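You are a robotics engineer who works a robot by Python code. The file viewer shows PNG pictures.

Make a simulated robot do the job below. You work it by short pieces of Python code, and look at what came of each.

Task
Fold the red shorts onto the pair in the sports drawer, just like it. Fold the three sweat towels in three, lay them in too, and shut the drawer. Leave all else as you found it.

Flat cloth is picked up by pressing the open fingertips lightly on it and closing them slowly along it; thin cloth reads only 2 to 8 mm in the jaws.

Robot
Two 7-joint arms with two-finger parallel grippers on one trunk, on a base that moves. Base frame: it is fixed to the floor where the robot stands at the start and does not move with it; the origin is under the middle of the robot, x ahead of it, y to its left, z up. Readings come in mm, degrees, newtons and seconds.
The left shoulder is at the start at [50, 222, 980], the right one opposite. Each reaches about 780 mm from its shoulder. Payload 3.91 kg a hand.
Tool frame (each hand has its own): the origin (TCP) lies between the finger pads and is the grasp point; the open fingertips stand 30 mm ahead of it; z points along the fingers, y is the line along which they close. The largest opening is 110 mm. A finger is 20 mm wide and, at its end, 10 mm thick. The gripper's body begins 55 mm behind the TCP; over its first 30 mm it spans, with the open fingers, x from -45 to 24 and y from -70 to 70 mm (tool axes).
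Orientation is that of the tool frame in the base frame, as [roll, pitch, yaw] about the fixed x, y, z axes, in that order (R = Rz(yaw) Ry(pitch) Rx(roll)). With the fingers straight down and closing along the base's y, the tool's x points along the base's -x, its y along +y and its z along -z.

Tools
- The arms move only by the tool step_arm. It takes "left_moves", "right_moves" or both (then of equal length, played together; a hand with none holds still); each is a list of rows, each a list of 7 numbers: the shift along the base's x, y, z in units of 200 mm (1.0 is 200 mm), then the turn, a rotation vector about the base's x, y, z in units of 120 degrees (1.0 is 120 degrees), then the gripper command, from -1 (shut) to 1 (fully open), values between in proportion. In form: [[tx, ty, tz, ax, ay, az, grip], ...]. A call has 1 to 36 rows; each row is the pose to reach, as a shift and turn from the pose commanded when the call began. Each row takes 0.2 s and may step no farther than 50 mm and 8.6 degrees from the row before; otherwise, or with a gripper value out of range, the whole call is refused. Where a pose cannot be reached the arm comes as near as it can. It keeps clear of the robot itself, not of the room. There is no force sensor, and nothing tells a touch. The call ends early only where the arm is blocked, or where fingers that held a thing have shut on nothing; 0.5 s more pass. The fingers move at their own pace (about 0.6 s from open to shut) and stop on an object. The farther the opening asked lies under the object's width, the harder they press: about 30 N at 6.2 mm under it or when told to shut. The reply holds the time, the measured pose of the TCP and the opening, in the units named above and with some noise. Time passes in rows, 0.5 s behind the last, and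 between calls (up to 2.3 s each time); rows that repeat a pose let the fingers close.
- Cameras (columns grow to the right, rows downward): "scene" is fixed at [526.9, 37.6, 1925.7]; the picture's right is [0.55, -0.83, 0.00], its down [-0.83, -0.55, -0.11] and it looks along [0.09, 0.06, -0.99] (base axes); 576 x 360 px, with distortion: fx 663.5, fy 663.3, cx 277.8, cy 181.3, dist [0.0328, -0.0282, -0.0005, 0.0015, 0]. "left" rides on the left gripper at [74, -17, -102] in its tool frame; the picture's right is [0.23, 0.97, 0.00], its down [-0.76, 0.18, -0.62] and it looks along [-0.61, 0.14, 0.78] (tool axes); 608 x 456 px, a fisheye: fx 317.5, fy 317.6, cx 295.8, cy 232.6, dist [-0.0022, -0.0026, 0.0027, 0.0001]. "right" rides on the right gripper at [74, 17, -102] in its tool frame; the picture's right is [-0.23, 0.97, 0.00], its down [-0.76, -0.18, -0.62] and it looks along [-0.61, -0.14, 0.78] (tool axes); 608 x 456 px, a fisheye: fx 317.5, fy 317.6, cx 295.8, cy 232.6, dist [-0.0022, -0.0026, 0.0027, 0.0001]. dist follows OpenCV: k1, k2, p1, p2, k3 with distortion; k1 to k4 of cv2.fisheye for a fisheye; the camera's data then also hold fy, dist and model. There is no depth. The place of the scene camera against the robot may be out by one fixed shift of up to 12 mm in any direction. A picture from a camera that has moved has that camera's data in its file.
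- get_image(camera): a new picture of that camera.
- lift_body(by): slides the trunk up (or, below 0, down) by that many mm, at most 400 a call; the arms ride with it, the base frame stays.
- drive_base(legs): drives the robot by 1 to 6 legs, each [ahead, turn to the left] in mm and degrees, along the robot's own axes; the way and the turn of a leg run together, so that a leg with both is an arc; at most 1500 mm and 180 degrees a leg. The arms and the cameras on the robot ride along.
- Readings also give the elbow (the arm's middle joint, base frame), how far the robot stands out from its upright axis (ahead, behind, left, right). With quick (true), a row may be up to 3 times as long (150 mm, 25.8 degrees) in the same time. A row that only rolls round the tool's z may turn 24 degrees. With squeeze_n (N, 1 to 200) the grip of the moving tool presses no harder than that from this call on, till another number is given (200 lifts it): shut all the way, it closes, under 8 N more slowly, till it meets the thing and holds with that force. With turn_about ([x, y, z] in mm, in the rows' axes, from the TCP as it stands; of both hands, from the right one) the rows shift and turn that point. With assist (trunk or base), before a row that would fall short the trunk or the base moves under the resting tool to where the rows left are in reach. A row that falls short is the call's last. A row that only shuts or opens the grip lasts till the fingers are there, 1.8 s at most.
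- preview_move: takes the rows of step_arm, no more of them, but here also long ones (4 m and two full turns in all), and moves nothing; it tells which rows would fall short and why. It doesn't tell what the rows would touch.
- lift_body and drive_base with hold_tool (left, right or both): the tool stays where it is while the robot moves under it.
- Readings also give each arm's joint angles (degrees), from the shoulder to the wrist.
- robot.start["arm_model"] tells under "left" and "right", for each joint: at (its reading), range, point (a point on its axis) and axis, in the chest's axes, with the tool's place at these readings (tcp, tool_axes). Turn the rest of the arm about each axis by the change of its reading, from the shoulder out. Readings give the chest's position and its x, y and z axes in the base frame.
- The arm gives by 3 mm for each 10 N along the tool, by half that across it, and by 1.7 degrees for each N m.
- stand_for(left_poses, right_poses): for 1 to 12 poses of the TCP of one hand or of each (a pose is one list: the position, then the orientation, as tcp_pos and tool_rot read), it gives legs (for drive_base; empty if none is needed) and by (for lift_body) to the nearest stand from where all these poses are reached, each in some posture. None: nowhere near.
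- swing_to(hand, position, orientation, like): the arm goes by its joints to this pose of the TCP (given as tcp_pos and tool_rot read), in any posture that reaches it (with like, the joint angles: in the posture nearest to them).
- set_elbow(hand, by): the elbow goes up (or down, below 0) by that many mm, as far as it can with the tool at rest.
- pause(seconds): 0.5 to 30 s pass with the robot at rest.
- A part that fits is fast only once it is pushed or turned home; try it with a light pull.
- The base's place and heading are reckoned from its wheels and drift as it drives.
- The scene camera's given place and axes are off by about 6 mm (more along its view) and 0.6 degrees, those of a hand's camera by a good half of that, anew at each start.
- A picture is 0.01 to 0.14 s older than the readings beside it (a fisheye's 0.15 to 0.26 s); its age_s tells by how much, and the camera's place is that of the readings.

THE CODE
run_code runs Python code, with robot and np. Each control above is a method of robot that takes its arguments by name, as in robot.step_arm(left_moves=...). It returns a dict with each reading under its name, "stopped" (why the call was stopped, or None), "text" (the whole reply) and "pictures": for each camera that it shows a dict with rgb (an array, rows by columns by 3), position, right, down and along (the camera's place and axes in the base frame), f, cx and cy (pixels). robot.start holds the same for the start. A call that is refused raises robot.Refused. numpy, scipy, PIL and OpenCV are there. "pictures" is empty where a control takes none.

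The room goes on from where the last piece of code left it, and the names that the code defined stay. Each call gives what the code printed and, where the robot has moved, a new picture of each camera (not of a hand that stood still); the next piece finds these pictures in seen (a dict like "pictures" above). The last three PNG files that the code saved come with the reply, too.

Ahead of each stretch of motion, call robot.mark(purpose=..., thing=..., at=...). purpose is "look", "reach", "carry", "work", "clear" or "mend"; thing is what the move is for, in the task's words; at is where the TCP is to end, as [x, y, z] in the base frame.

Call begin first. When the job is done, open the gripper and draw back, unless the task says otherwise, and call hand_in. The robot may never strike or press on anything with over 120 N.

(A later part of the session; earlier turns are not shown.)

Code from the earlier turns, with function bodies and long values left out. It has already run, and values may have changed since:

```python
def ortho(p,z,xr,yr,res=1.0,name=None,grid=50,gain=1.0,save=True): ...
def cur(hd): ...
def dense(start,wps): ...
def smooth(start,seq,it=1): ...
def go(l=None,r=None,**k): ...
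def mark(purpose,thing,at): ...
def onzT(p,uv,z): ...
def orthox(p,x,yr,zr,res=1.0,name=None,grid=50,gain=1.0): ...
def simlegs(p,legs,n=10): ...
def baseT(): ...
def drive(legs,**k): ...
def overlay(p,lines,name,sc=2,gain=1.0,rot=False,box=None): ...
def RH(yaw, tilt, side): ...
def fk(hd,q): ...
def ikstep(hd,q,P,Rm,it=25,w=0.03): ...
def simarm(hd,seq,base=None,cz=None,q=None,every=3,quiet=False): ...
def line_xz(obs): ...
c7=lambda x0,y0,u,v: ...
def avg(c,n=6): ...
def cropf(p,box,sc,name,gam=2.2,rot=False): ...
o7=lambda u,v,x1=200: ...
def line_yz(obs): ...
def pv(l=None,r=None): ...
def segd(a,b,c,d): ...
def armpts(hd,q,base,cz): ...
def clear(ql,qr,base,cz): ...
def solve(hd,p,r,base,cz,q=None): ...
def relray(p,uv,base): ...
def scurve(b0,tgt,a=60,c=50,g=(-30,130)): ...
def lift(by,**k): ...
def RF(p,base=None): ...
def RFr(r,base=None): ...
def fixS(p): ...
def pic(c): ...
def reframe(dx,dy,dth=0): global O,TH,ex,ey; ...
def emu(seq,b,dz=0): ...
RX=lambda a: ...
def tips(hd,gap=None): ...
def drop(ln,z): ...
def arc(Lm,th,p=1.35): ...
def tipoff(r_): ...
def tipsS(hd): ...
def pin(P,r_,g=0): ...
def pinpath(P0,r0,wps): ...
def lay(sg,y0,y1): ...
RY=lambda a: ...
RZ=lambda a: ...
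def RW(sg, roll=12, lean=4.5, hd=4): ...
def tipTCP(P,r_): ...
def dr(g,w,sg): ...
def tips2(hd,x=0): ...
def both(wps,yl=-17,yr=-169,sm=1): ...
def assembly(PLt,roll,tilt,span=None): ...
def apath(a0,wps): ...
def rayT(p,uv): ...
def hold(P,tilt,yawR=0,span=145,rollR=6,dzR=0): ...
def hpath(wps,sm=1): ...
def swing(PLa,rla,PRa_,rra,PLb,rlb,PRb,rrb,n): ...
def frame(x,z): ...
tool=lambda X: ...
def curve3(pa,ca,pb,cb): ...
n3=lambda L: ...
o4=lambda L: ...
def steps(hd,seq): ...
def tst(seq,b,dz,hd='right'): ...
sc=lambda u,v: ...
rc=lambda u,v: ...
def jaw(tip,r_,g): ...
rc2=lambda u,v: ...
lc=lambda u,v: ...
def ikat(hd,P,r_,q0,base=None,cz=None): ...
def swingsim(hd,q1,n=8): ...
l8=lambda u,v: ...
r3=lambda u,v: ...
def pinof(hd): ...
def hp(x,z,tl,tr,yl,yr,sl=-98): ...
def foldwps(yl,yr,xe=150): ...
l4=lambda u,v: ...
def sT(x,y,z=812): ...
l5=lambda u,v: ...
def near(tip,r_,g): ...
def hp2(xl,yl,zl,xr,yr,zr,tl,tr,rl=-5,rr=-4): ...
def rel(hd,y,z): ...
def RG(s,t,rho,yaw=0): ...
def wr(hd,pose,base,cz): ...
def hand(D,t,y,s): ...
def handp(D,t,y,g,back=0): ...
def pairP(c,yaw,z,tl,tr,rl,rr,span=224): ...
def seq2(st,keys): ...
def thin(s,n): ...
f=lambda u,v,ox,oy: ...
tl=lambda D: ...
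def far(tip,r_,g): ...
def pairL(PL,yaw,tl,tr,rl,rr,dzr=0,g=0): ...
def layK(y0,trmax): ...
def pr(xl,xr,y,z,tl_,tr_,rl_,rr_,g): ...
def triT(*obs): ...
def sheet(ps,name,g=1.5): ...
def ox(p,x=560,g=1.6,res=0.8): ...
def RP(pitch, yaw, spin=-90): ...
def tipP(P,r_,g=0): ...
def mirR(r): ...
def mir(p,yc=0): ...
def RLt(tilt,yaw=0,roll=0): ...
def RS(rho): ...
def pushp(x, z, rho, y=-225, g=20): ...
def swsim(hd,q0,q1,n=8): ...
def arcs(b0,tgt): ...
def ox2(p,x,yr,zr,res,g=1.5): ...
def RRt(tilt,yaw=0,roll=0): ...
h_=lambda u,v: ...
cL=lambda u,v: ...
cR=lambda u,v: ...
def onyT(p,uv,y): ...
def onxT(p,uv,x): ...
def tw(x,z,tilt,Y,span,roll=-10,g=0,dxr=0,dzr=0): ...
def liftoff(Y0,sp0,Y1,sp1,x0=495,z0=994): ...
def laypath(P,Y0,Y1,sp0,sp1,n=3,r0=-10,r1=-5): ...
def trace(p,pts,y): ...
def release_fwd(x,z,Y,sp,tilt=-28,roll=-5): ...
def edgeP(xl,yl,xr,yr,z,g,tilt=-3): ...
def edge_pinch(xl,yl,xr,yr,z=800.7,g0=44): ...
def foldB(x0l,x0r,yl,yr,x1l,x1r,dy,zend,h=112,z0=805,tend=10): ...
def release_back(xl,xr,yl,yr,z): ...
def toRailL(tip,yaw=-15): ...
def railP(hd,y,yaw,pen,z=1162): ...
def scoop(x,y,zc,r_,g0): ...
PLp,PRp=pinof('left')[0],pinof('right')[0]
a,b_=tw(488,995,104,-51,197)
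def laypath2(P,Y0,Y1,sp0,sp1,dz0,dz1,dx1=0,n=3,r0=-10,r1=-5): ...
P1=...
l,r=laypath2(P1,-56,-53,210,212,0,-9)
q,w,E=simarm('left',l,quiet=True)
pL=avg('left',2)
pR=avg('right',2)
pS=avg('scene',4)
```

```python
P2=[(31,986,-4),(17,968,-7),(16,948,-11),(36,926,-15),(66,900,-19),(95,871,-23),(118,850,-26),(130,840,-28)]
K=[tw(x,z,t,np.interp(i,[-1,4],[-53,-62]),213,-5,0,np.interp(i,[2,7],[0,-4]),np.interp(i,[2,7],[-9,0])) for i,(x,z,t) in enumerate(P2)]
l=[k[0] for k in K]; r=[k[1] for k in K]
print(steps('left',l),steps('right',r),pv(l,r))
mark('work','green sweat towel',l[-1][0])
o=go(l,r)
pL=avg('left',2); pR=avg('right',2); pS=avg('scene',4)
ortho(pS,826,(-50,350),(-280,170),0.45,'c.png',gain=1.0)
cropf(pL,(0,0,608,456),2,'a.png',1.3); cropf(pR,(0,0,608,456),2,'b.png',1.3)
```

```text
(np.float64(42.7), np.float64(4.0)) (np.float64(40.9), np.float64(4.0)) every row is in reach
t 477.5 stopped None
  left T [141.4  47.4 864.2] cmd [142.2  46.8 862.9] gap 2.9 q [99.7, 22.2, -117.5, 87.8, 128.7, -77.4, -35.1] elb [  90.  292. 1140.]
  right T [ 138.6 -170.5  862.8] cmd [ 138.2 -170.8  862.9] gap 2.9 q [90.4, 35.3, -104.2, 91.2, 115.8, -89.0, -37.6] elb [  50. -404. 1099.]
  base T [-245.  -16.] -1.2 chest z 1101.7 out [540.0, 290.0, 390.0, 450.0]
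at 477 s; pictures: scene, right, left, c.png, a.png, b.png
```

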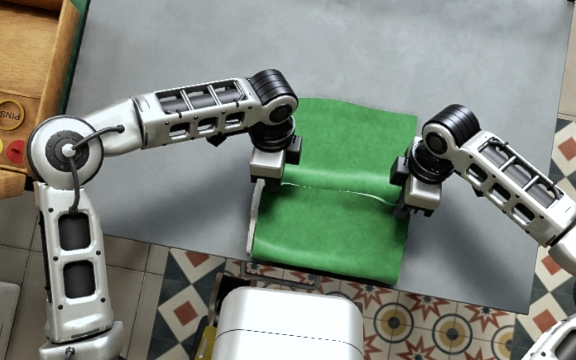

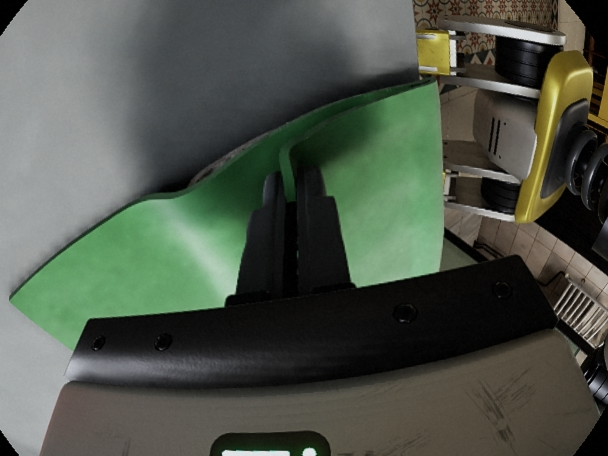

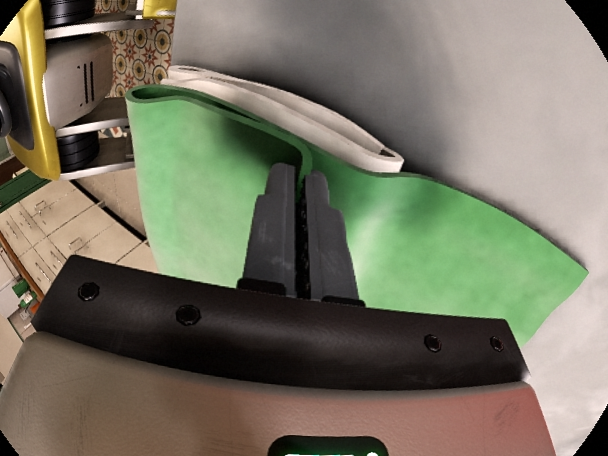

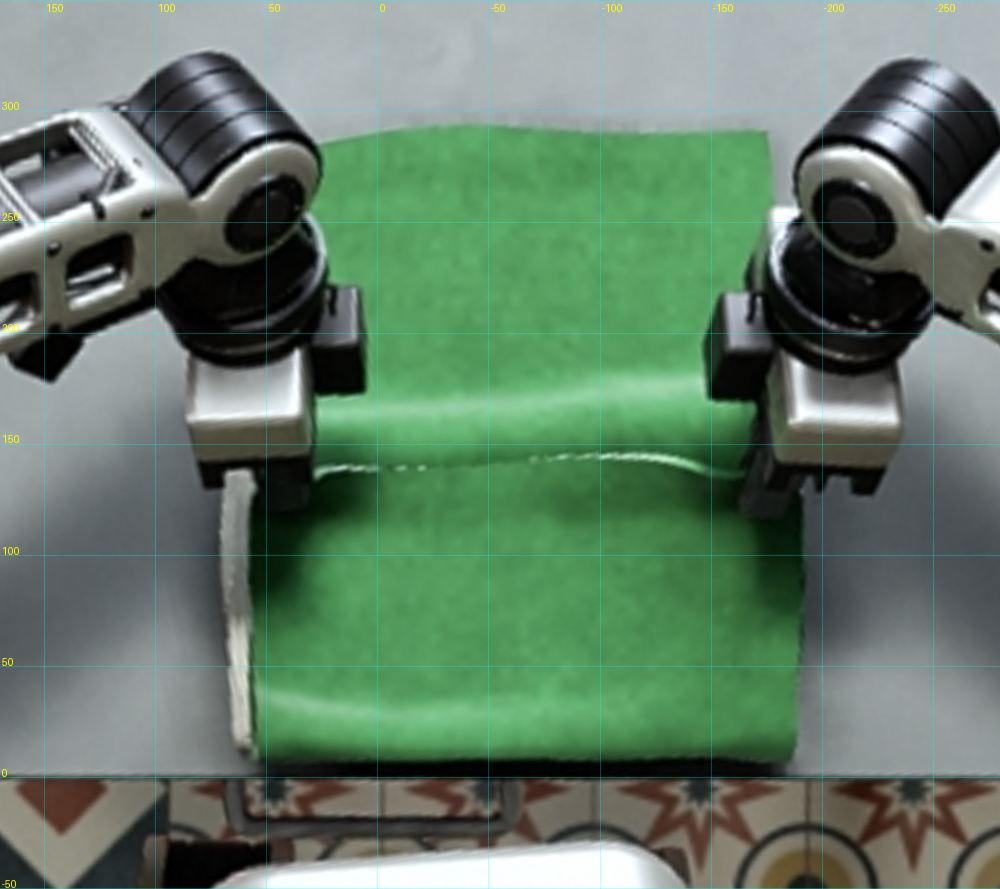

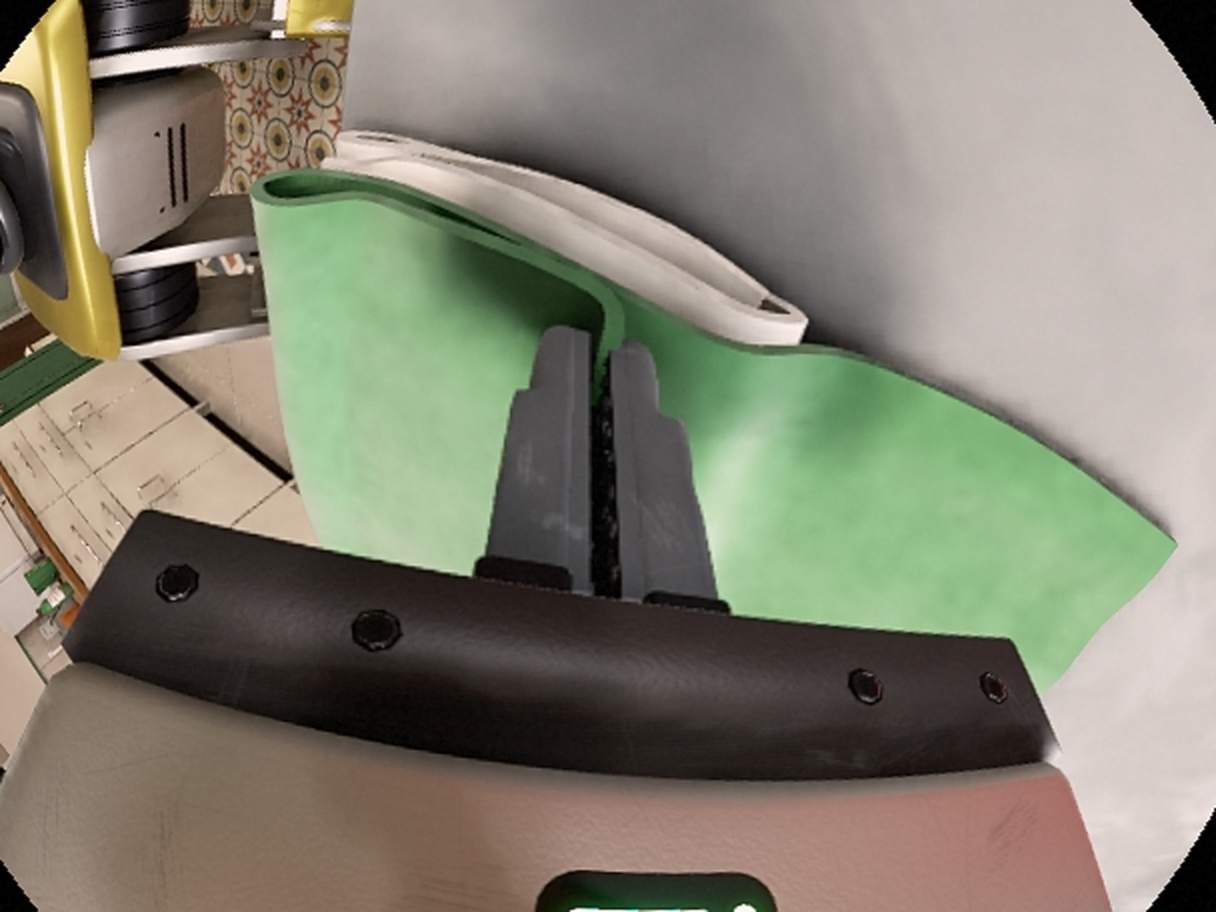

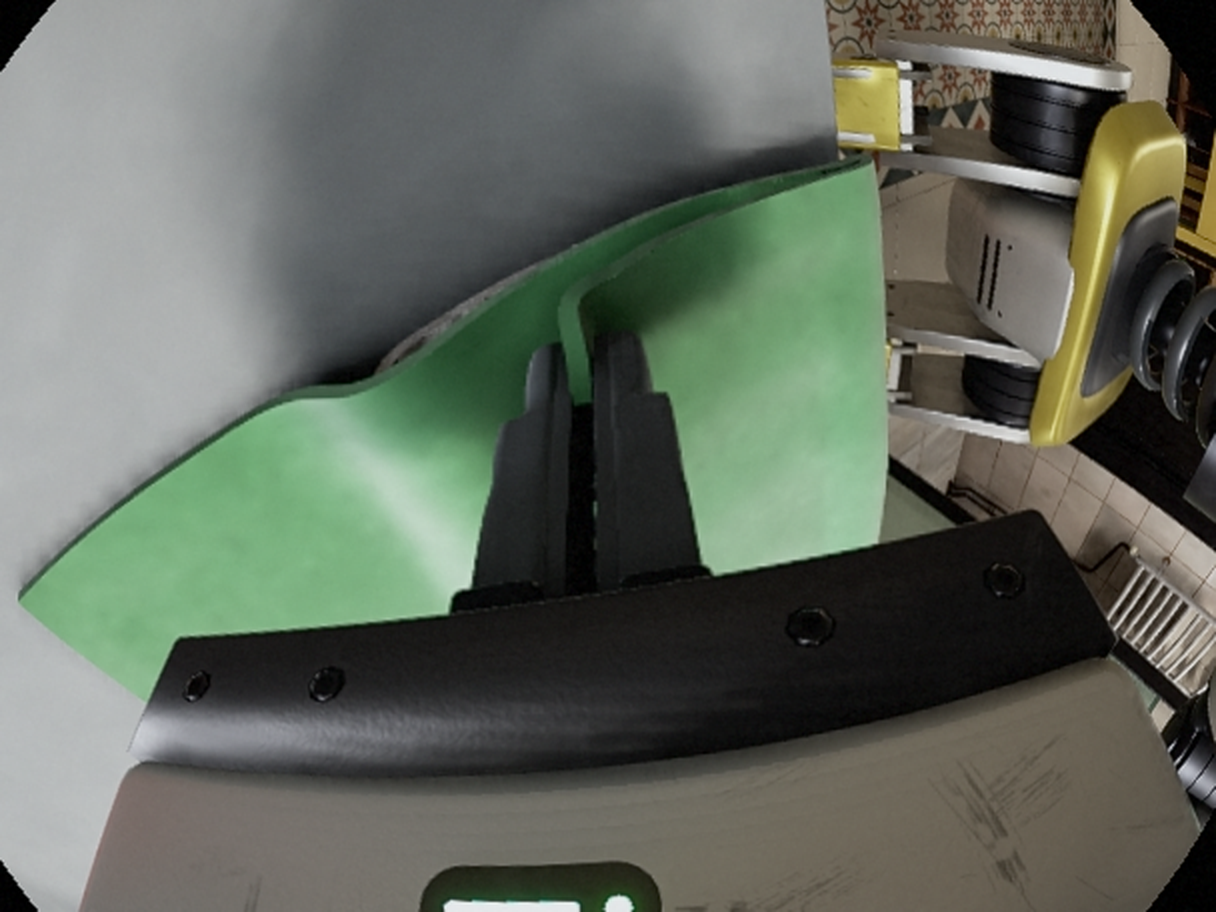

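```python
print('P1',P1); print('P2',P2)
for hd in('left','right'): print(hd,pinof(hd)[0].round(1),cur(hd)[2])
pS=avg('scene'); pL=avg('left',3); pR=avg('right',3)
from PIL import Image
Image.fromarray(pS['rgb']).resize((1152,720),Image.LANCZOS).save('s.png'); Image.fromarray(pL['rgb']).save('l.png'); Image.fromarray(pR['rgb']).save('r.png')
```

```text
P1 [(330, 1274, 60), (329, 1272, 59), (327, 1268, 58), (324, 1260, 55), (312, 1247, 52), (289, 1233, 48), (260, 1220, 44), (233, 1205, 39), (210, 1185, 34), (187, 1159, 28), (158, 1127, 22), (129, 1095, 16), (99, 1063, 10), (72, 1033, 4), (52, 1010, 0), (45, 1001, -2)]
P2 [(31, 986, -4), (17, 968, -7), (16, 948, -11), (36, 926, -15), (66, 900, -19), (95, 871, -23), (118, 850, -26), (130, 840, -28)]
left [130.   44.5 840. ] 0
right [ 126.  -168.5  840. ] 0
at 477 s; pictures: s.png, l.png, r.png
```

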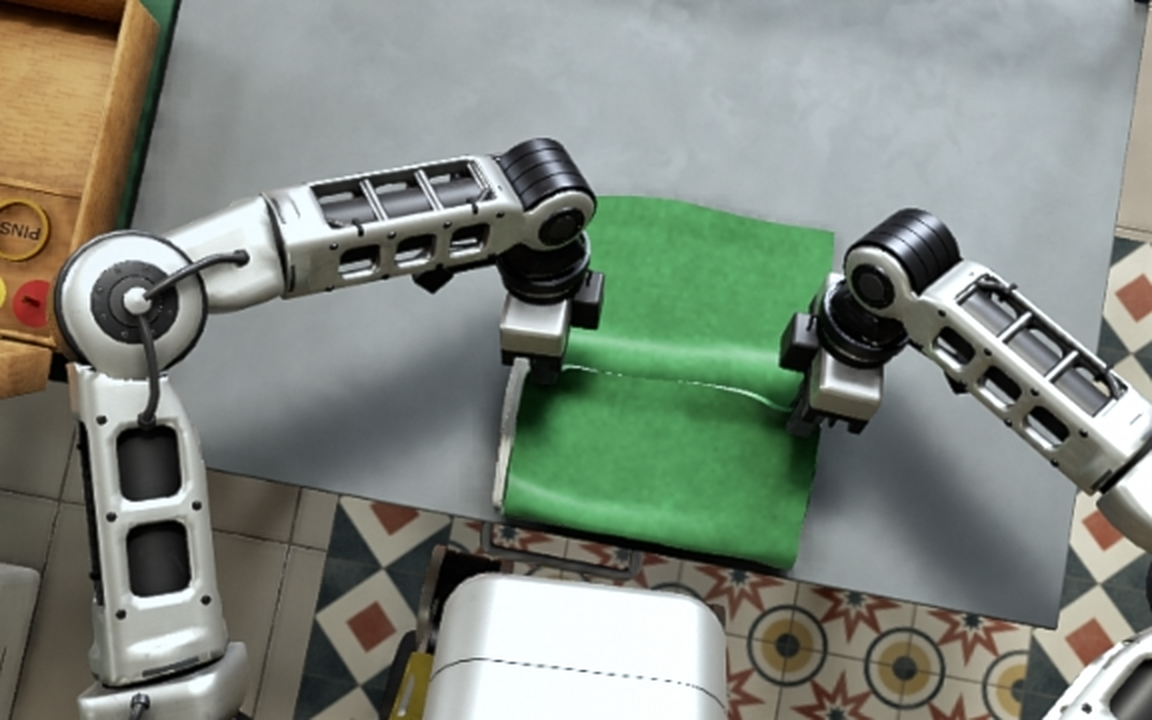

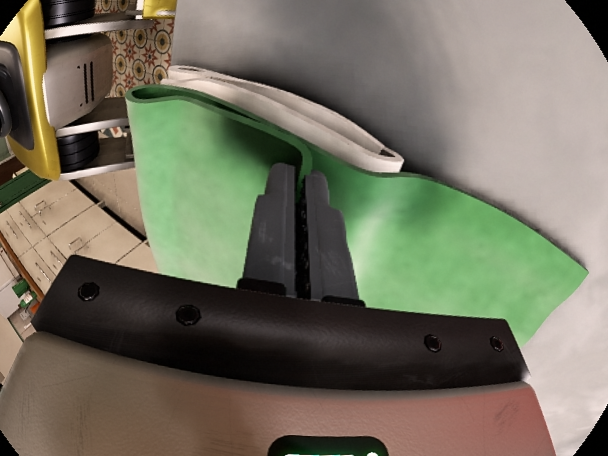

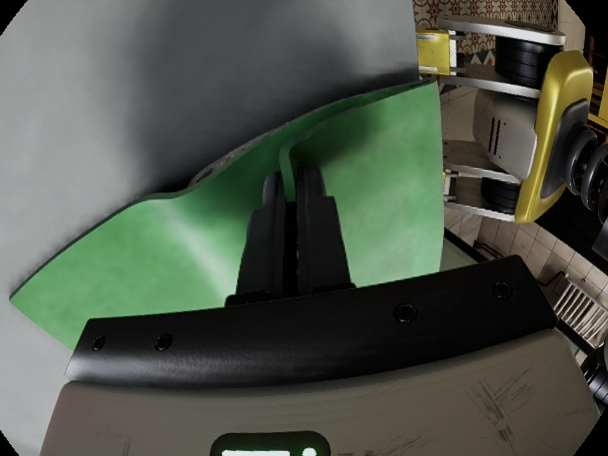

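```python
K=release_fwd(130,840,-62,213)
l=[k[0] for k in K]; r=[(k[1][0]+np.array([-4,0,0]),k[1][1],k[1][2]) for k in K]
a1,b1=edgeP(205,46,208,-164,872,36,-14)
a2,b2=edgeP(250,47,256,-161,856,44,-5)
a3,b3=edgeP(263,47,270,-160,826,44)
l2=smooth(l[-1],dense(l[-1],[(*a1,2),(*a2,2),(*a3,1)]),1); r2=smooth(r[-1],dense(r[-1],[(*b1,2),(*b2,2),(*b3,1)]),1)
L=l+l2; R_=r+r2
print(steps('left',L),steps('right',R_)); print(pv(L,R_)[:400])
for p in L: print(p[0].round(0),p[2])
```

```text
(np.float64(33.9), np.float64(6.5)) (np.float64(37.4), np.float64(6.5))
every row is in reach
[142.  47. 863.] 0
[144.  47. 864.] 12
[152.  47. 867.] 22
[165.  47. 875.] 28
[198.  46. 886.] 32.0
[227.  46. 892.] 36.0
[252.  46. 890.] 40.0
[272.  47. 878.] 44.0
[287.  47. 855.] 44.0
at 477 s; pictures: scene
```

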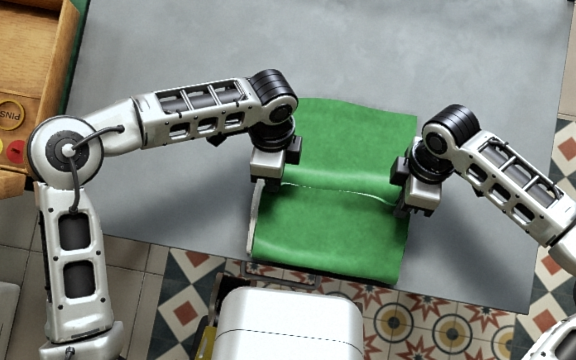

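```python
mark('clear','green sweat towel',l[-1][0]); go(l,r)
mark('reach','green sweat towel',a3[0]); o=go(l2,r2)
pS=avg('scene'); pL=avg('left',3); pR=avg('right',3)
ortho(pS,803,(-40,360),(-260,140),0.5,'s.png',gain=1.2)
overlay(pL,tips2('left')+[[(263,47,801)],[(288,65,803)]],'l.png',2,1.2)
overlay(pR,tips2('right')+[[(270,-160,801)],[(296,-178,803)]],'r.png',2,1.4)
```

```text
t 478.8 stopped None
  left T [164.   47.6 876.2] cmd [165.4  46.8 875.3] gap 27.7 q [100.5, 21.1, -116.2, 83.8, 128.0, -79.8, -36.4] elb [  92.  286. 1145.]
  right T [ 161.5 -171.3  875.6] cmd [ 161.4 -170.8  875.3] gap 27.7 q [91.6, 33.7, -102.8, 87.1, 115.3, -90.8, -39.4] elb [  54. -397. 1104.]
  base T [-245.  -16.] -1.2 chest z 1101.7 out [550.0, 290.0, 380.0, 440.0]
t 480.3 stopped None
  left T [285.7  47.8 855.6] cmd [286.5  47.  854.8] gap 44.3 q [99.3, 11.6, -119.7, 65.3, 113.3, -71.7, -42.2] elb [ 102.  239. 1140.]
  right T [ 293.6 -160.3  854.7] cmd [ 293.5 -160.   854.8] gap 43.6 q [91.5, 20.8, -104.9, 65.5, 99.3, -79.7, -48.1] elb [  82. -336. 1104.]
  base T [-245.  -16.] -1.2 chest z 1101.8 out [600.0, 290.0, 340.0, 380.0]
at 480 s; pictures: scene, right, left, s.png, l.png, r.png
```

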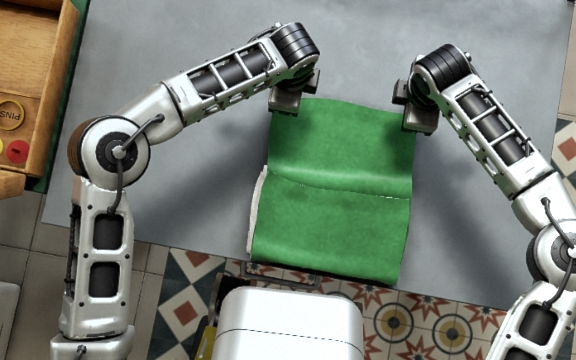

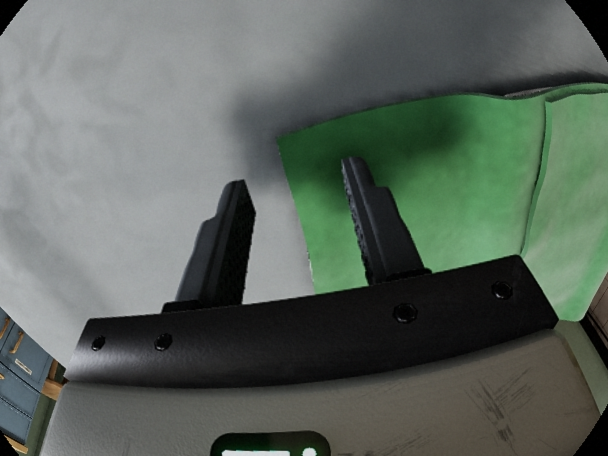

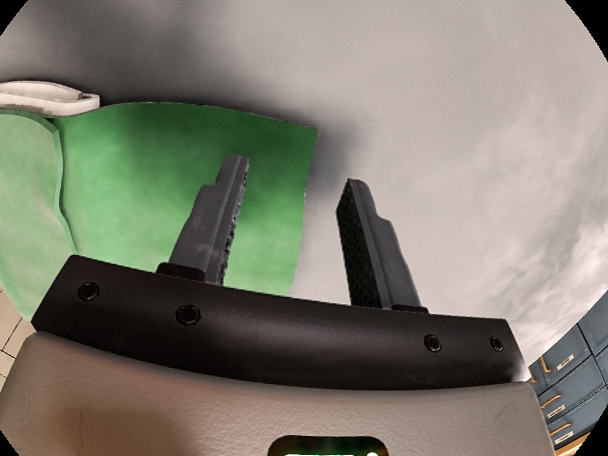

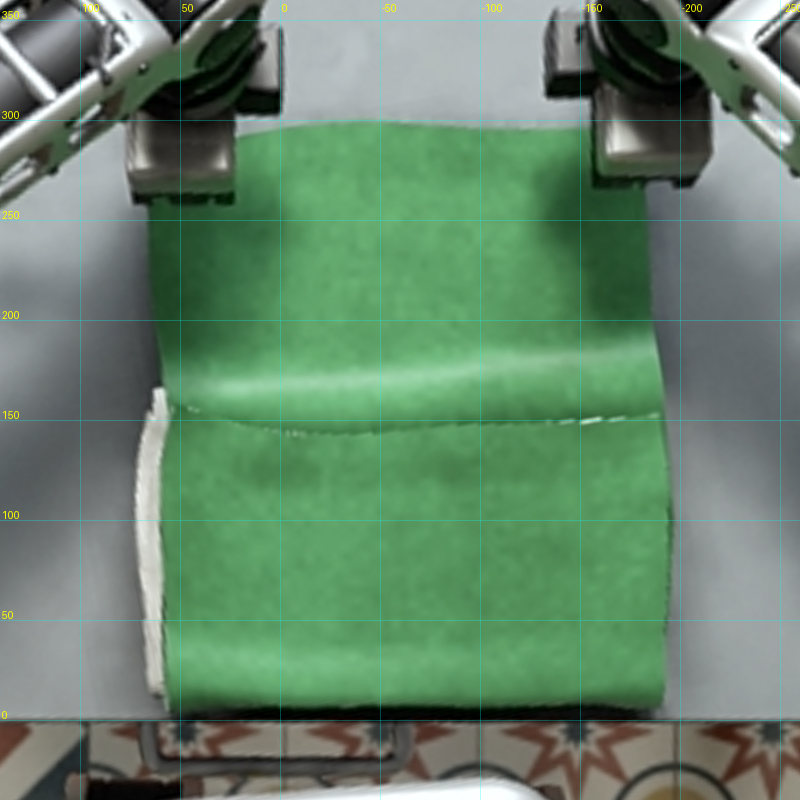

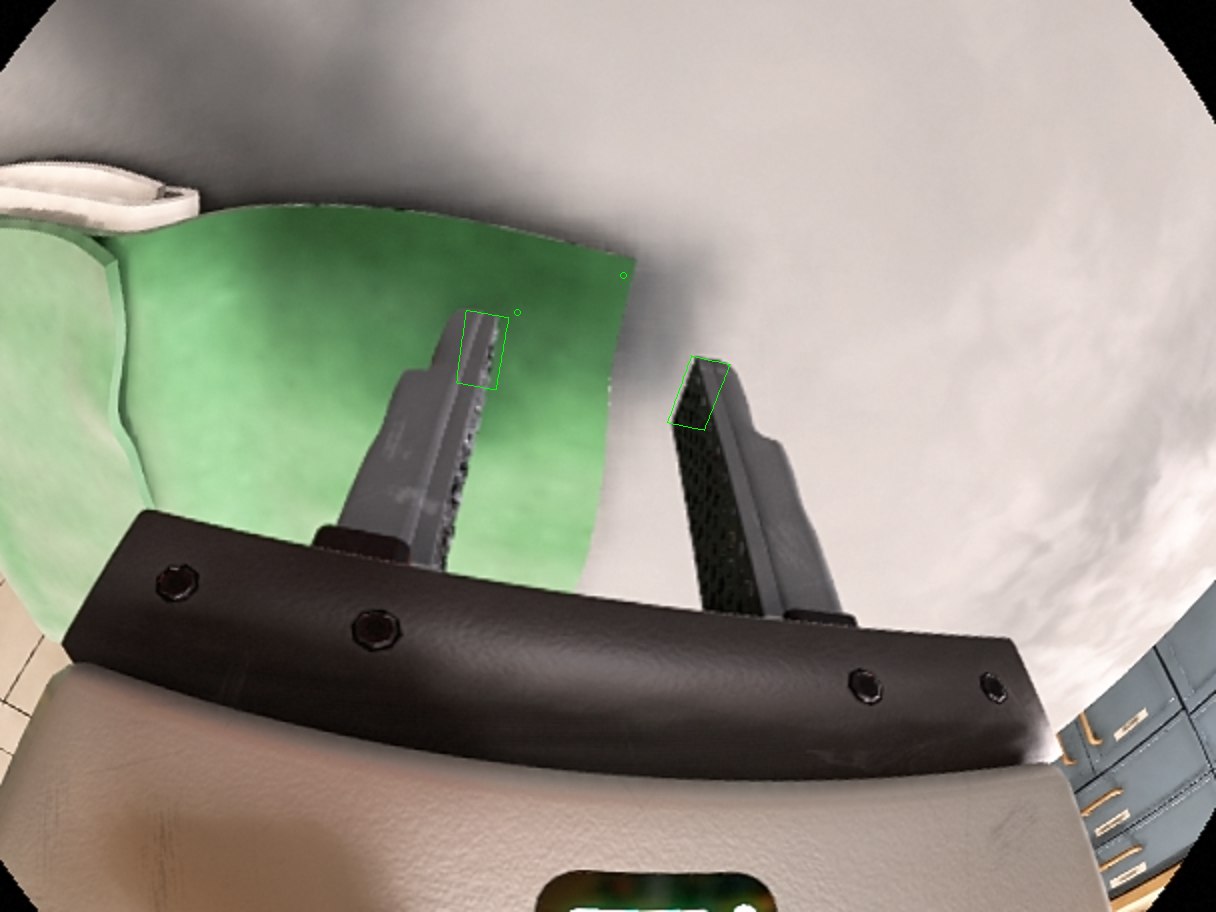

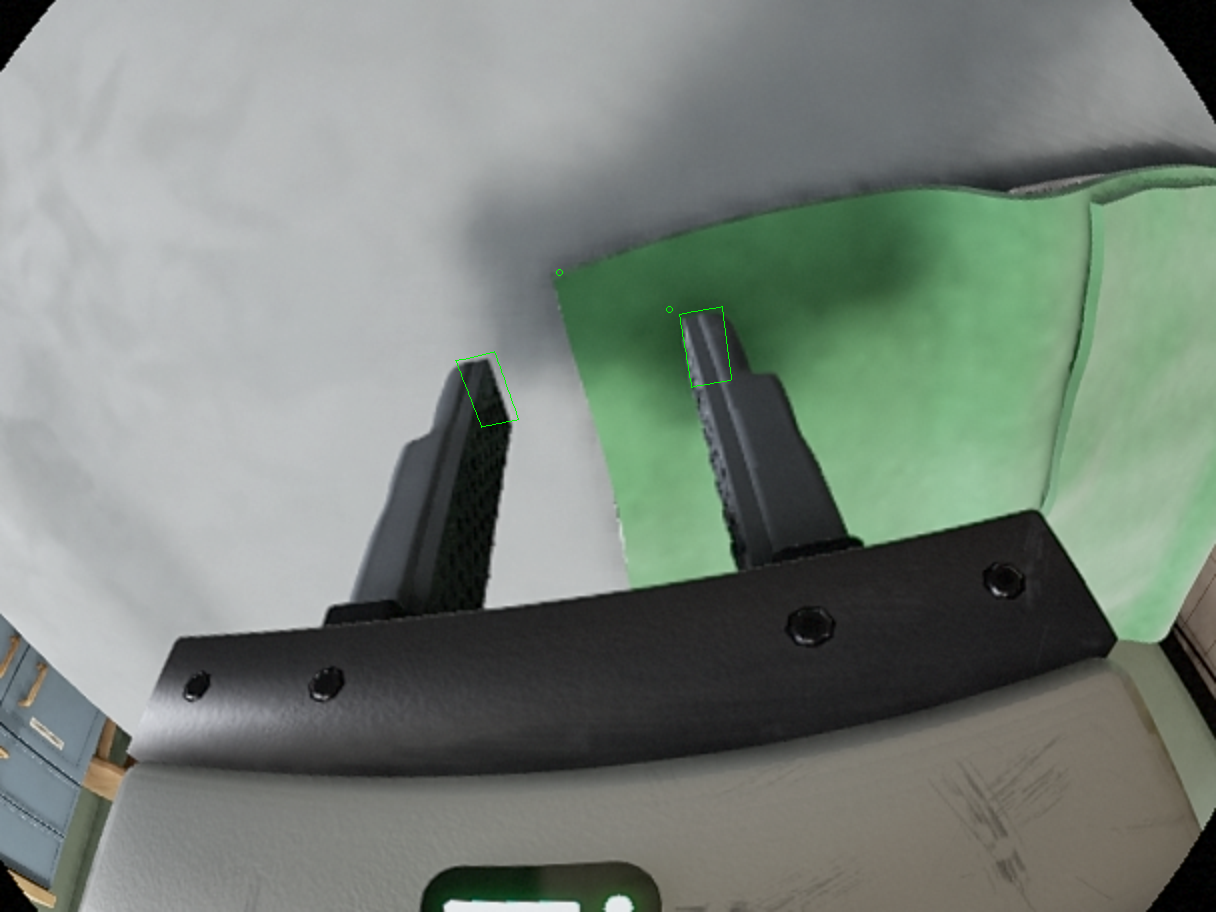

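```python
l,r=edge_pinch(264,49,271,-159)
print(steps('left',l),steps('right',r))
mark('reach','green sweat towel',l[-1][0]); o=go(l,r)
pL=avg('left',2); pR=avg('right',2)
cropf(pL,(150,60,450,320),3,'l.png',1.3); cropf(pR,(150,60,450,320),3,'r.png',1.5)
for hd in('left','right'): print(hd,pinof(hd)[0].round(1))
```

```text
(np.float64(15.5), np.float64(0.0)) (np.float64(15.4), np.float64(0.0))
t 482.4 stopped None
  left T [268.4  49.5 833.6] cmd [268.6  49.  830.5] gap 3.6 q [99.2, 13.3, -122.1, 71.1, 112.5, -67.0, -39.1] elb [ 101.  247. 1137.]
  right T [ 277.3 -158.7  833.1] cmd [ 275.6 -159.   830.5] gap 4.3 q [89.8, 22.9, -105.5, 70.7, 97.3, -77.0, -44.5] elb [  79. -346. 1094.]
  base T [-245.  -16.] -1.2 chest z 1100.4 out [590.0, 290.0, 350.0, 390.0]
left [267.2  49.  804.5]
right [ 274.2 -159.   804.5]
at 482 s; pictures: scene, right, left, l.png, r.png
```

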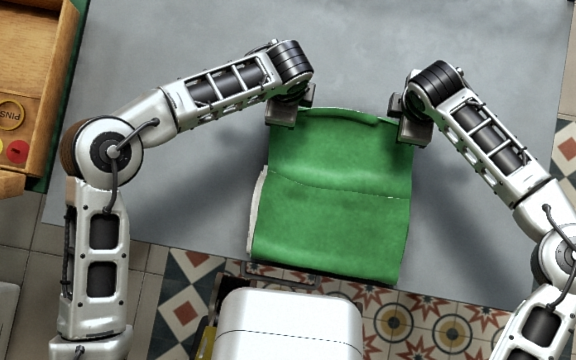

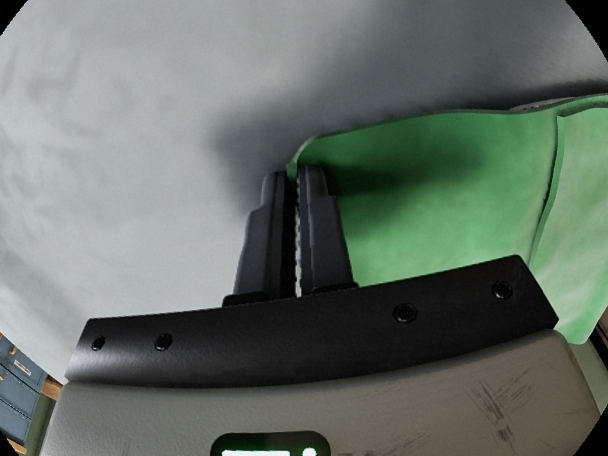

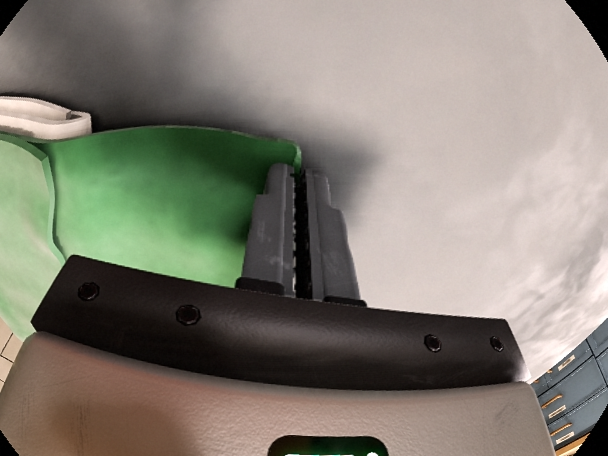

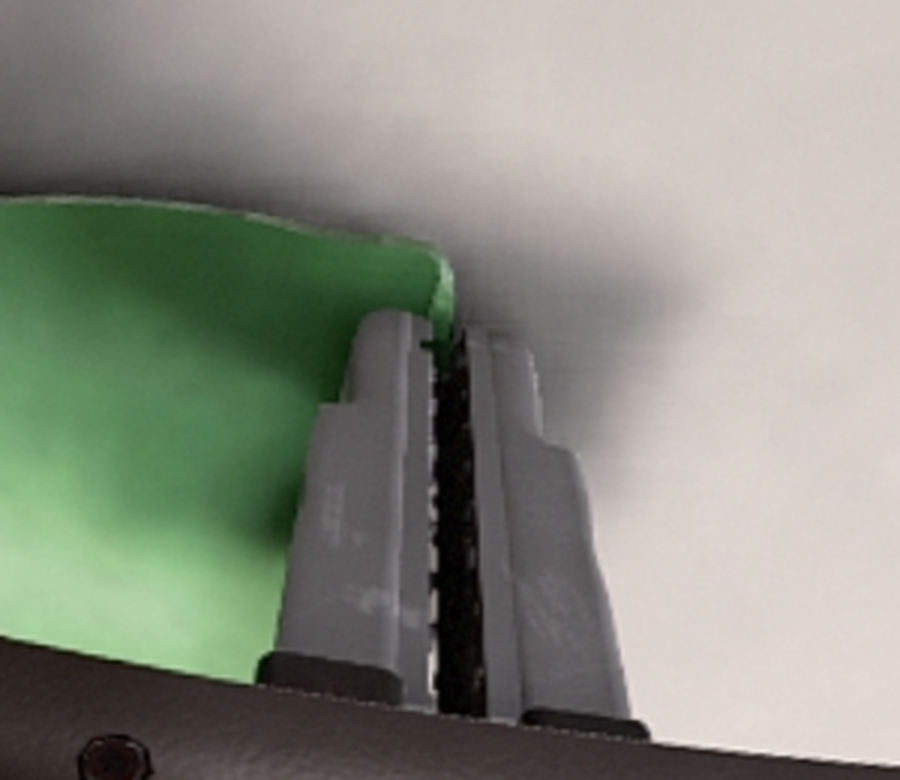

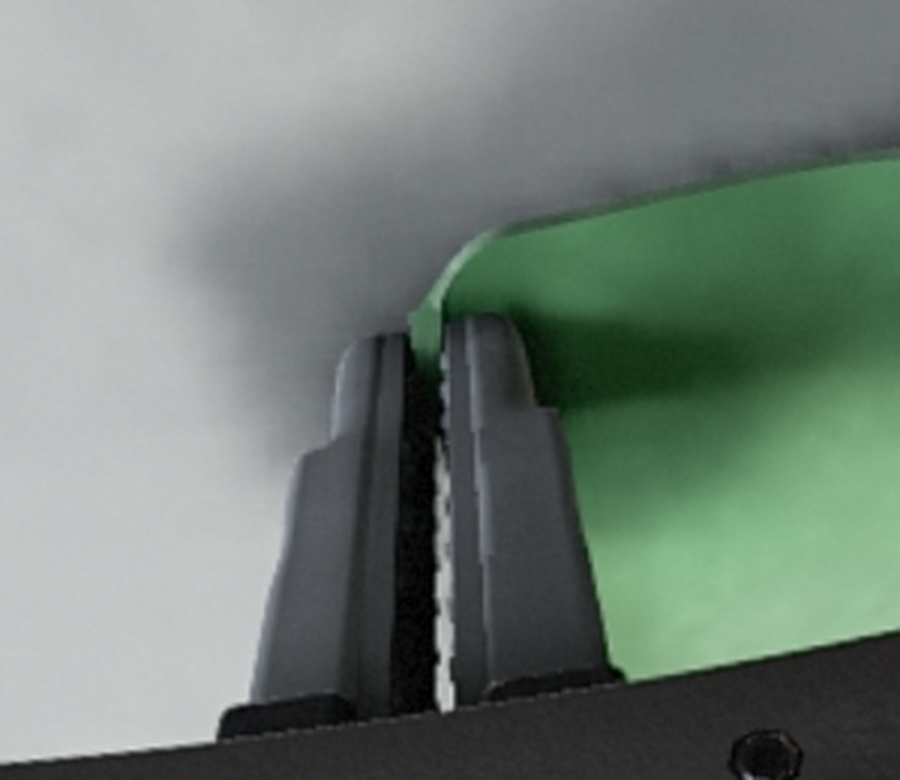

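```python
l,r=foldB(267,274,49,-159,38,39,-9,848)
print(steps('left',l),steps('right',r)); t=pv(l,r); print(t[:300])
if 'every row' in t:
    mark('work','green sweat towel',l[-1][0]); o=go(l,r)
    pS=avg('scene'); pL=avg('left',2); pR=avg('right',2)
    ortho(pS,835,(-40,360),(-260,140),0.5,'s.png',gain=1.2)
```

```text
(np.float64(41.6), np.float64(1.4)) (np.float64(42.6), np.float64(1.4))
every row is in reach
t 485.1 stopped None
  left T [ 32.5  40.9 874.3] cmd [ 33.5  40.  873.6] gap 3.2 q [122.3, 13.9, -126.5, 136.7, 83.6, -53.4, 28.9] elb [  63.  253. 1248.]
  right T [  34.8 -168.2  873.9] cmd [  34.5 -168.   873.6] gap 4.3 q [101.0, 45.8, -112.2, 143.8, 72.9, -76.5, 8.4] elb [  13. -448. 1136.]
  base T [-245.  -16.] -1.2 chest z 1101.4 out [370.0, 290.0, 350.0, 490.0]
at 485 s; pictures: scene, right, left, s.png
```

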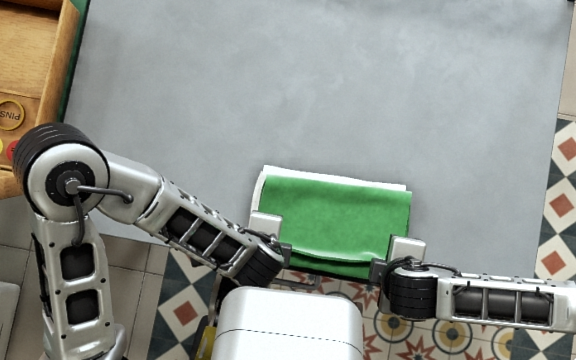

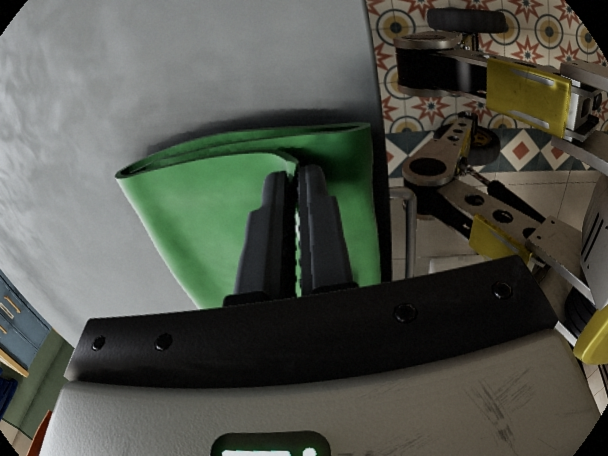

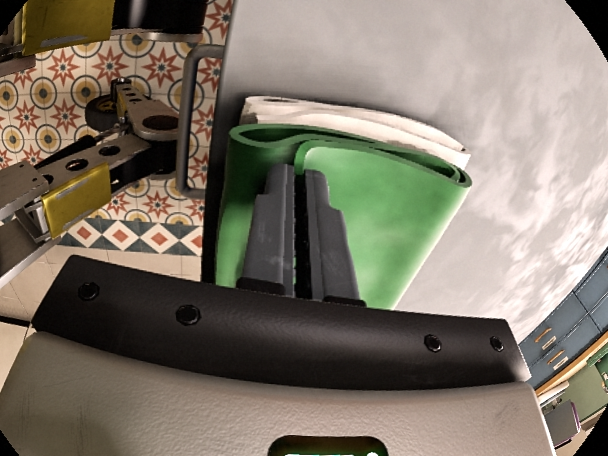

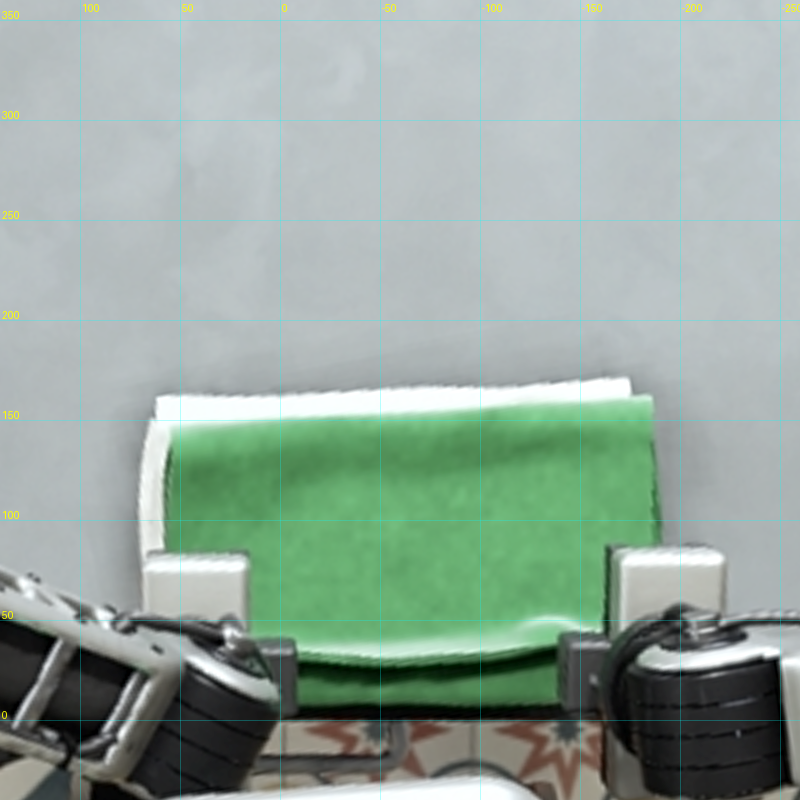

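```python
K=release_back(37,33,40,-168,848)
lr=[k[0] for k in K]; rr=[k[1] for k in K]
st=lr[-1]
l2=smooth(st,dense(st,[(np.array([125,70,1010.]),RLt(22,2),18,3),(np.array([330,160,1110.]),RLt(68,2),12.6,6),(*railP('left',195,0,-45),5)]),2)
st=rr[-1]
w=[(np.array([125,-160,985.]),RRt(22,2),40,3),(np.array([320,-135,985.]),RRt(72,2),80,6),(*jaw((495,-100,950),RRt(103,-12),95),5)]
r2=smooth(st,dense(st,w),2)
L=lr+l2; R_=rr+r2
print(steps('left',L),steps('right',R_)); print(pv(L,R_)[:500])
q,wst,E=simarm('left',L,every=2); print(wst,E[:,1].max())
q2,wst,E=simarm('right',R_,every=3); print(wst)
SL=[railP('left',195,0,p) for p in(-14,-3,3)]+[railP('left',y,np.interp(y,[-75,195],[21,0]),2.5) for y in np.linspace(195,-75,11)[1:]]
q3,wst,E=simarm('left',SL,q=q,every=2); print(wst,E[:,1].max())
print([wr('left',s,baseT(),1101) for s in SL])
```

```text
(np.float64(40.9), np.float64(7.7)) (np.float64(37.5), np.float64(8.3))
right hand would fall short: row 1, 2, 3, 4, 5 (row 1: joint 4 at its end (1 is at the shoulder); short by 8.0 mm and 1.0 degrees; another posture of the arm reaches the last pose; with assist the robot looks for a place from which the rows are in reach)
0 [ 30.  40. 876.] [ 118.   16. -123.  136.   84.  -58.   28.] err 0 0 elb [  72.  264. 1231.]
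2 [ 20.  40. 881.] [ 113.   20. -116.  136.   86.  -65.   25.] err 0 0 elb [  79.  284. 1203.]
4 [  3.  40. 896.] [ 109.   23. -110.  136.   94.  -70.   21.] err 0 0 elb [  80.  300. 1185.]
6 [ 21.  40. 959.] [ 114.   27. -100.  134.  104.  -77.   15.] err 0 0 elb [  64.  317. 1210.]
8 [ 90.  60. 993.] [117.  33. -99. 130.  96. -82.   9.] err 0 0 elb [  46.  344. 1218.]
10 [ 159.   85. 1027.] [ 119.   38. -100.  127.   83.  -84.    2.] err 0 0 elb [  31.  367. 1218.]
12 [ 227.  115. 1060.] [ 118.   43. -101.  123.   66.  -81.   -4.] err 0 0 elb [  20.  389. 1206.]
14 [ 295.  144. 1093.] [ 113.   47. -100.  117.   48.  -74.   -9.] err 0 0 elb [  16.  404. 1184.]
16 [ 358.  166. 1120.] [107.  47. -97. 108.  34. -65. -11.] err 0 0 elb [  23.  405. 1163.]
18 [ 416.  181. 1141.] [101.  44. -93.  95.  23. -55. -12.] err 0 0 elb [  37.  393. 1145.]
20 [ 473.  195. 1162.] [ 96.  39. -88.  79.  11. -42. -10.] err 0 0 elb [  57.  370. 1128.]
5.191103164250104e-13 406.0893721436574
0 [  26. -168.  876.] [ 81.  49. -91. 144.  71. -91.   4.] err 6 1 elb [   4. -454. 1066.]
3 [   7. -168.  884.] [  59.   45.  -67.  144.   74. -108.    0.] err 7 1 elb [ -10. -442.  992.]
6 [  17. -168.  959.] [  78.   46.  -64.  143.   95. -107.    5.] err 0 0 elb [  14. -444. 1062.]
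9 [ 124. -159.  982.] [ 93.  45. -80. 133.  77. -96.  -3.] err 0 0 elb [  19. -441. 1117.]
12 [ 222. -148.  985.] [ 94.  42. -91. 126.  46. -86.  -2.] err 0 0 elb [  32. -427. 1117.]
15 [ 318. -135.  985.] [ 86.  36. -96. 112.  11. -75.   2.] err 0 0 elb [  48. -404. 1080.]
18 [ 402. -119.  988.] [ 76.  30. -92.  91. -20. -55.  12.] err 0 0 elb [  56. -378. 1034.]
20 [ 456. -108.  990.] [ 70.  22. -86.  68. -50. -41.  33.] err 0 0 elb [  65. -337. 1005.]
9.170298643728373
0 [ 504.  195. 1162.] [ 95.  33. -87.  68.  11. -36. -12.] err 0 0 elb [  71.  346. 1126.]
2 [ 521.  195. 1162.] [ 94.  30. -85.  61.  12. -33. -15.] err 0 0 elb [  80.  330. 1122.]
4 [ 521.  143. 1162.] [ 93.  25. -83.  60.  12. -33. -16.] err 0 0 elb [  89.  308. 1119.]
6 [ 521.   91. 1162.] [ 92.  20. -81.  57.  12. -31. -18.] err 0 0 elb [  98.  280. 1117.]
8 [ 521.   40. 1162.] [ 92.  13. -80.  52.  13. -29. -20.] err 0 0 elb [ 104.  247. 1116.]
10 [ 522.  -12. 1162.] [ 93.   6. -80.  44.  15. -24. -23.] err 0 0 elb [ 107.  208. 1118.]
12 [ 522.  -64. 1162.] [ 94.  -4. -80.  31.  21. -17. -28.] err 0 0 elb [ 103.  157. 1124.]
6.681838981437991e-13 346.2232489714886
[(508, 554, 222), (519, 565, 222), (525, 571, 222), (525, 571, 203), (527, 572, 184), (530, 573, 166), (533, 575, 147), (538, 576, 128), (544, 578, 108), (550, 580, 89), (557, 583, 70), (566, 586, 51), (575, 589, 32)]
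at 485 s; pictures: scene
```

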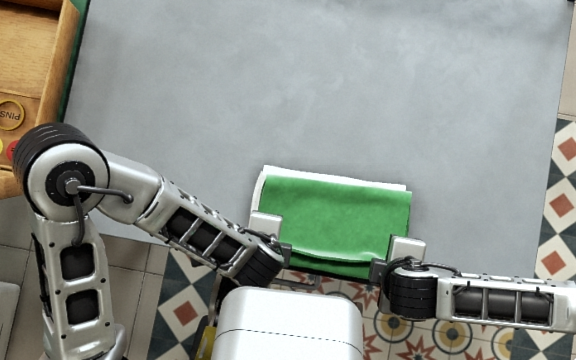

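```python
lr=[k[0] for k in release_back(38,39,40,-168,848)]
rr=[pin((x,-168,z),RRt(t),g) for x,z,t,g in [(33,849,6,0),(30,852,4,14),(22,855,1,22),(12,858,-3,24),(4,870,-5,24),(9,898,-3,24),(25,933,2,24)]]
st=lr[-1]
l2=smooth(st,dense(st,[(np.array([125,30,990.]),RLt(22,2),18,3),(np.array([335,30,1080.]),RLt(68,4),12.6,6),(np.array([455,85,1145.]),RLt(86,4),12.6,4),(*railP('left',195,0,-30),3)]),2)
st=rr[-1]
w=[(np.array([125,-160,985.]),RRt(21,2),40,3),(np.array([320,-135,985.]),RRt(70,2),80,7),(*jaw((495,-100,950),RRt(103,-12),95),6)]
r2=smooth(st,dense(st,w),2)
L=lr+l2; R_=rr+r2
print(steps('left',L),steps('right',R_)); print(pv(L,R_)[:500])
q,wst,E=simarm('left',L,every=2); print(wst,E[:,1].max())
q2,wst,E=simarm('right',R_,every=3); print(wst)
```

```text
(np.float64(38.7), np.float64(7.7)) (np.float64(37.6), np.float64(7.0))
every row is in reach
0 [ 31.  40. 876.] [ 118.   16. -123.  136.   84.  -58.   28.] err 0 0 elb [  72.  264. 1231.]
2 [ 21.  40. 881.] [ 113.   20. -116.  136.   86.  -65.   25.] err 0 0 elb [  79.  284. 1203.]
4 [  4.  40. 896.] [ 109.   23. -110.  136.   94.  -70.   20.] err 0 0 elb [  80.  300. 1185.]
6 [ 22.  40. 959.] [ 114.   27. -100.  134.  104.  -77.   15.] err 0 0 elb [  64.  317. 1209.]
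8 [ 91.  34. 980.] [ 116.   26. -100.  128.   94.  -81.   13.] err 0 0 elb [  61.  315. 1218.]
10 [ 160.   30. 1005.] [ 117.   25. -102.  122.   81.  -82.   10.] err 0 0 elb [  61.  310. 1224.]
12 [ 230.   30. 1035.] [ 117.   24. -104.  115.   66.  -82.    9.] err 0 0 elb [  63.  304. 1223.]
14 [ 300.   31. 1065.] [ 114.   23. -106.  107.   48.  -79.    7.] err 0 0 elb [  71.  297. 1212.]
16 [ 365.   45. 1096.] [ 110.   23. -105.   98.   33.  -74.    4.] err 0 0 elb [  78.  298. 1192.]
18 [ 424.   73. 1128.] [ 105.   24. -101.   86.   22.  -65.    0.] err 0 0 elb [  82.  303. 1172.]
20 [ 465.  123. 1150.] [102.  29. -97.  79.  14. -53.  -3.] err 0 0 elb [  78.  325. 1153.]
22 [ 488.  195. 1162.] [ 99.  36. -93.  74.  11. -39.  -7.] err 0 0 elb [  62.  359. 1139.]
5.980527361071227e-13 359.2356923286025
0 [  30. -168.  875.] [  99.   47. -110.  143.   77.  -78.    5.] err 0 0 elb [  10. -449. 1130.]
3 [  13. -168.  884.] [  96.   48. -104.  140.   89.  -81.    0.] err 0 0 elb [   8. -453. 1120.]
6 [  24. -168.  959.] [106.  49. -94. 141. 101. -87.  -0.] err 0 0 elb [  -3. -456. 1158.]
9 [ 123. -160.  982.] [108.  46. -96. 132.  83. -86.  -2.] err 0 0 elb [   8. -442. 1170.]
12 [ 209. -149.  985.] [ 104.   42. -100.  127.   56.  -82.    1.] err 0 0 elb [  26. -427. 1157.]
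15 [ 292. -139.  985.] [  95.   37. -102.  117.   26.  -77.    4.] err 0 0 elb [  46. -407. 1120.]
18 [ 365. -126.  987.] [ 84.  33. -99. 102.  -2. -65.   8.] err 0 0 elb [  55. -391. 1071.]
21 [ 433. -113.  989.] [ 74.  26. -91.  79. -34. -47.  23.] err 0 0 elb [  63. -358. 1024.]
22 [ 456. -108.  990.] [ 71.  22. -89.  68. -49. -42.  35.] err 0 0 elb [  67. -337. 1010.]
6.780469984126182e-13
at 485 s; pictures: scene
```

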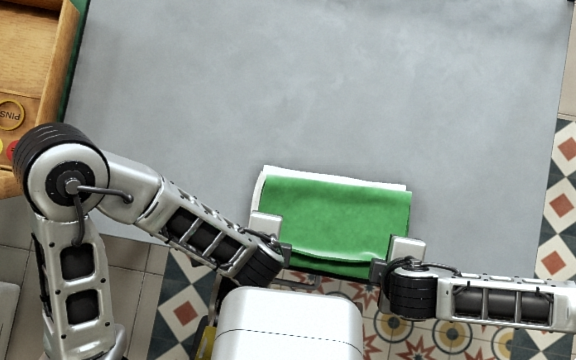

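```python
mark('clear','green sweat towel',lr[-1][0]); o=go(lr,rr)
if not o['stopped']:
    mark('reach','orange sweat towel',l2[-1][0]); o=go(l2,r2)
pS=avg('scene'); pL=avg('left',3); pR=avg('right',3)
ortho(pS,835,(-40,360),(-260,140),0.5,'s.png',gain=1.2)
overlay(pL,tips2('left')+[[(551,158,1162),(547,400,1162)],[(550,158,950),(550,158,1162)]],'l.png',2,1.2)
overlay(pR,tips2('right')+[[(550,158,950),(550,158,1162)],[(550,158,950),(550,400,950)]],'r.png',2,1.2)
```

```text
t 487.1 stopped None
  left T [ 20.4  41.2 960.4] cmd [ 21.6  40.  959. ] gap 24.5 q [130.4, 23.9, -113.8, 134.6, 111.9, -62.5, 9.4] elb [  29.  301. 1277.]
  right T [  24.2 -168.6  959.2] cmd [  24.1 -168.   959. ] gap 24.8 q [113.0, 48.1, -100.8, 140.7, 102.6, -82.4, -0.8] elb [  -7. -455. 1181.]
  base T [-245.  -16.] -1.2 chest z 1101.5 out [340.0, 290.0, 390.0, 490.0]
t 490.8 stopped None
  left T [ 487.6  195.9 1163.1] cmd [ 488.4  195.  1162. ] gap 12.6 q [116.4, 31.8, -123.9, 73.6, 11.6, -35.1, 18.7] elb [  51.  340. 1208.]
  right T [ 455.9 -108.7  989.6] cmd [ 456.  -108.3  989.5] gap 95.0 q [84.9, 18.7, -113.5, 67.5, -38.3, -51.3, 47.6] elb [  83. -326. 1068.]
  base T [-245.  -16.] -1.2 chest z 1101.4 out [760.0, 290.0, 440.0, 370.0]
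at 491 s; pictures: scene, right, left, s.png, l.png, r.png
```

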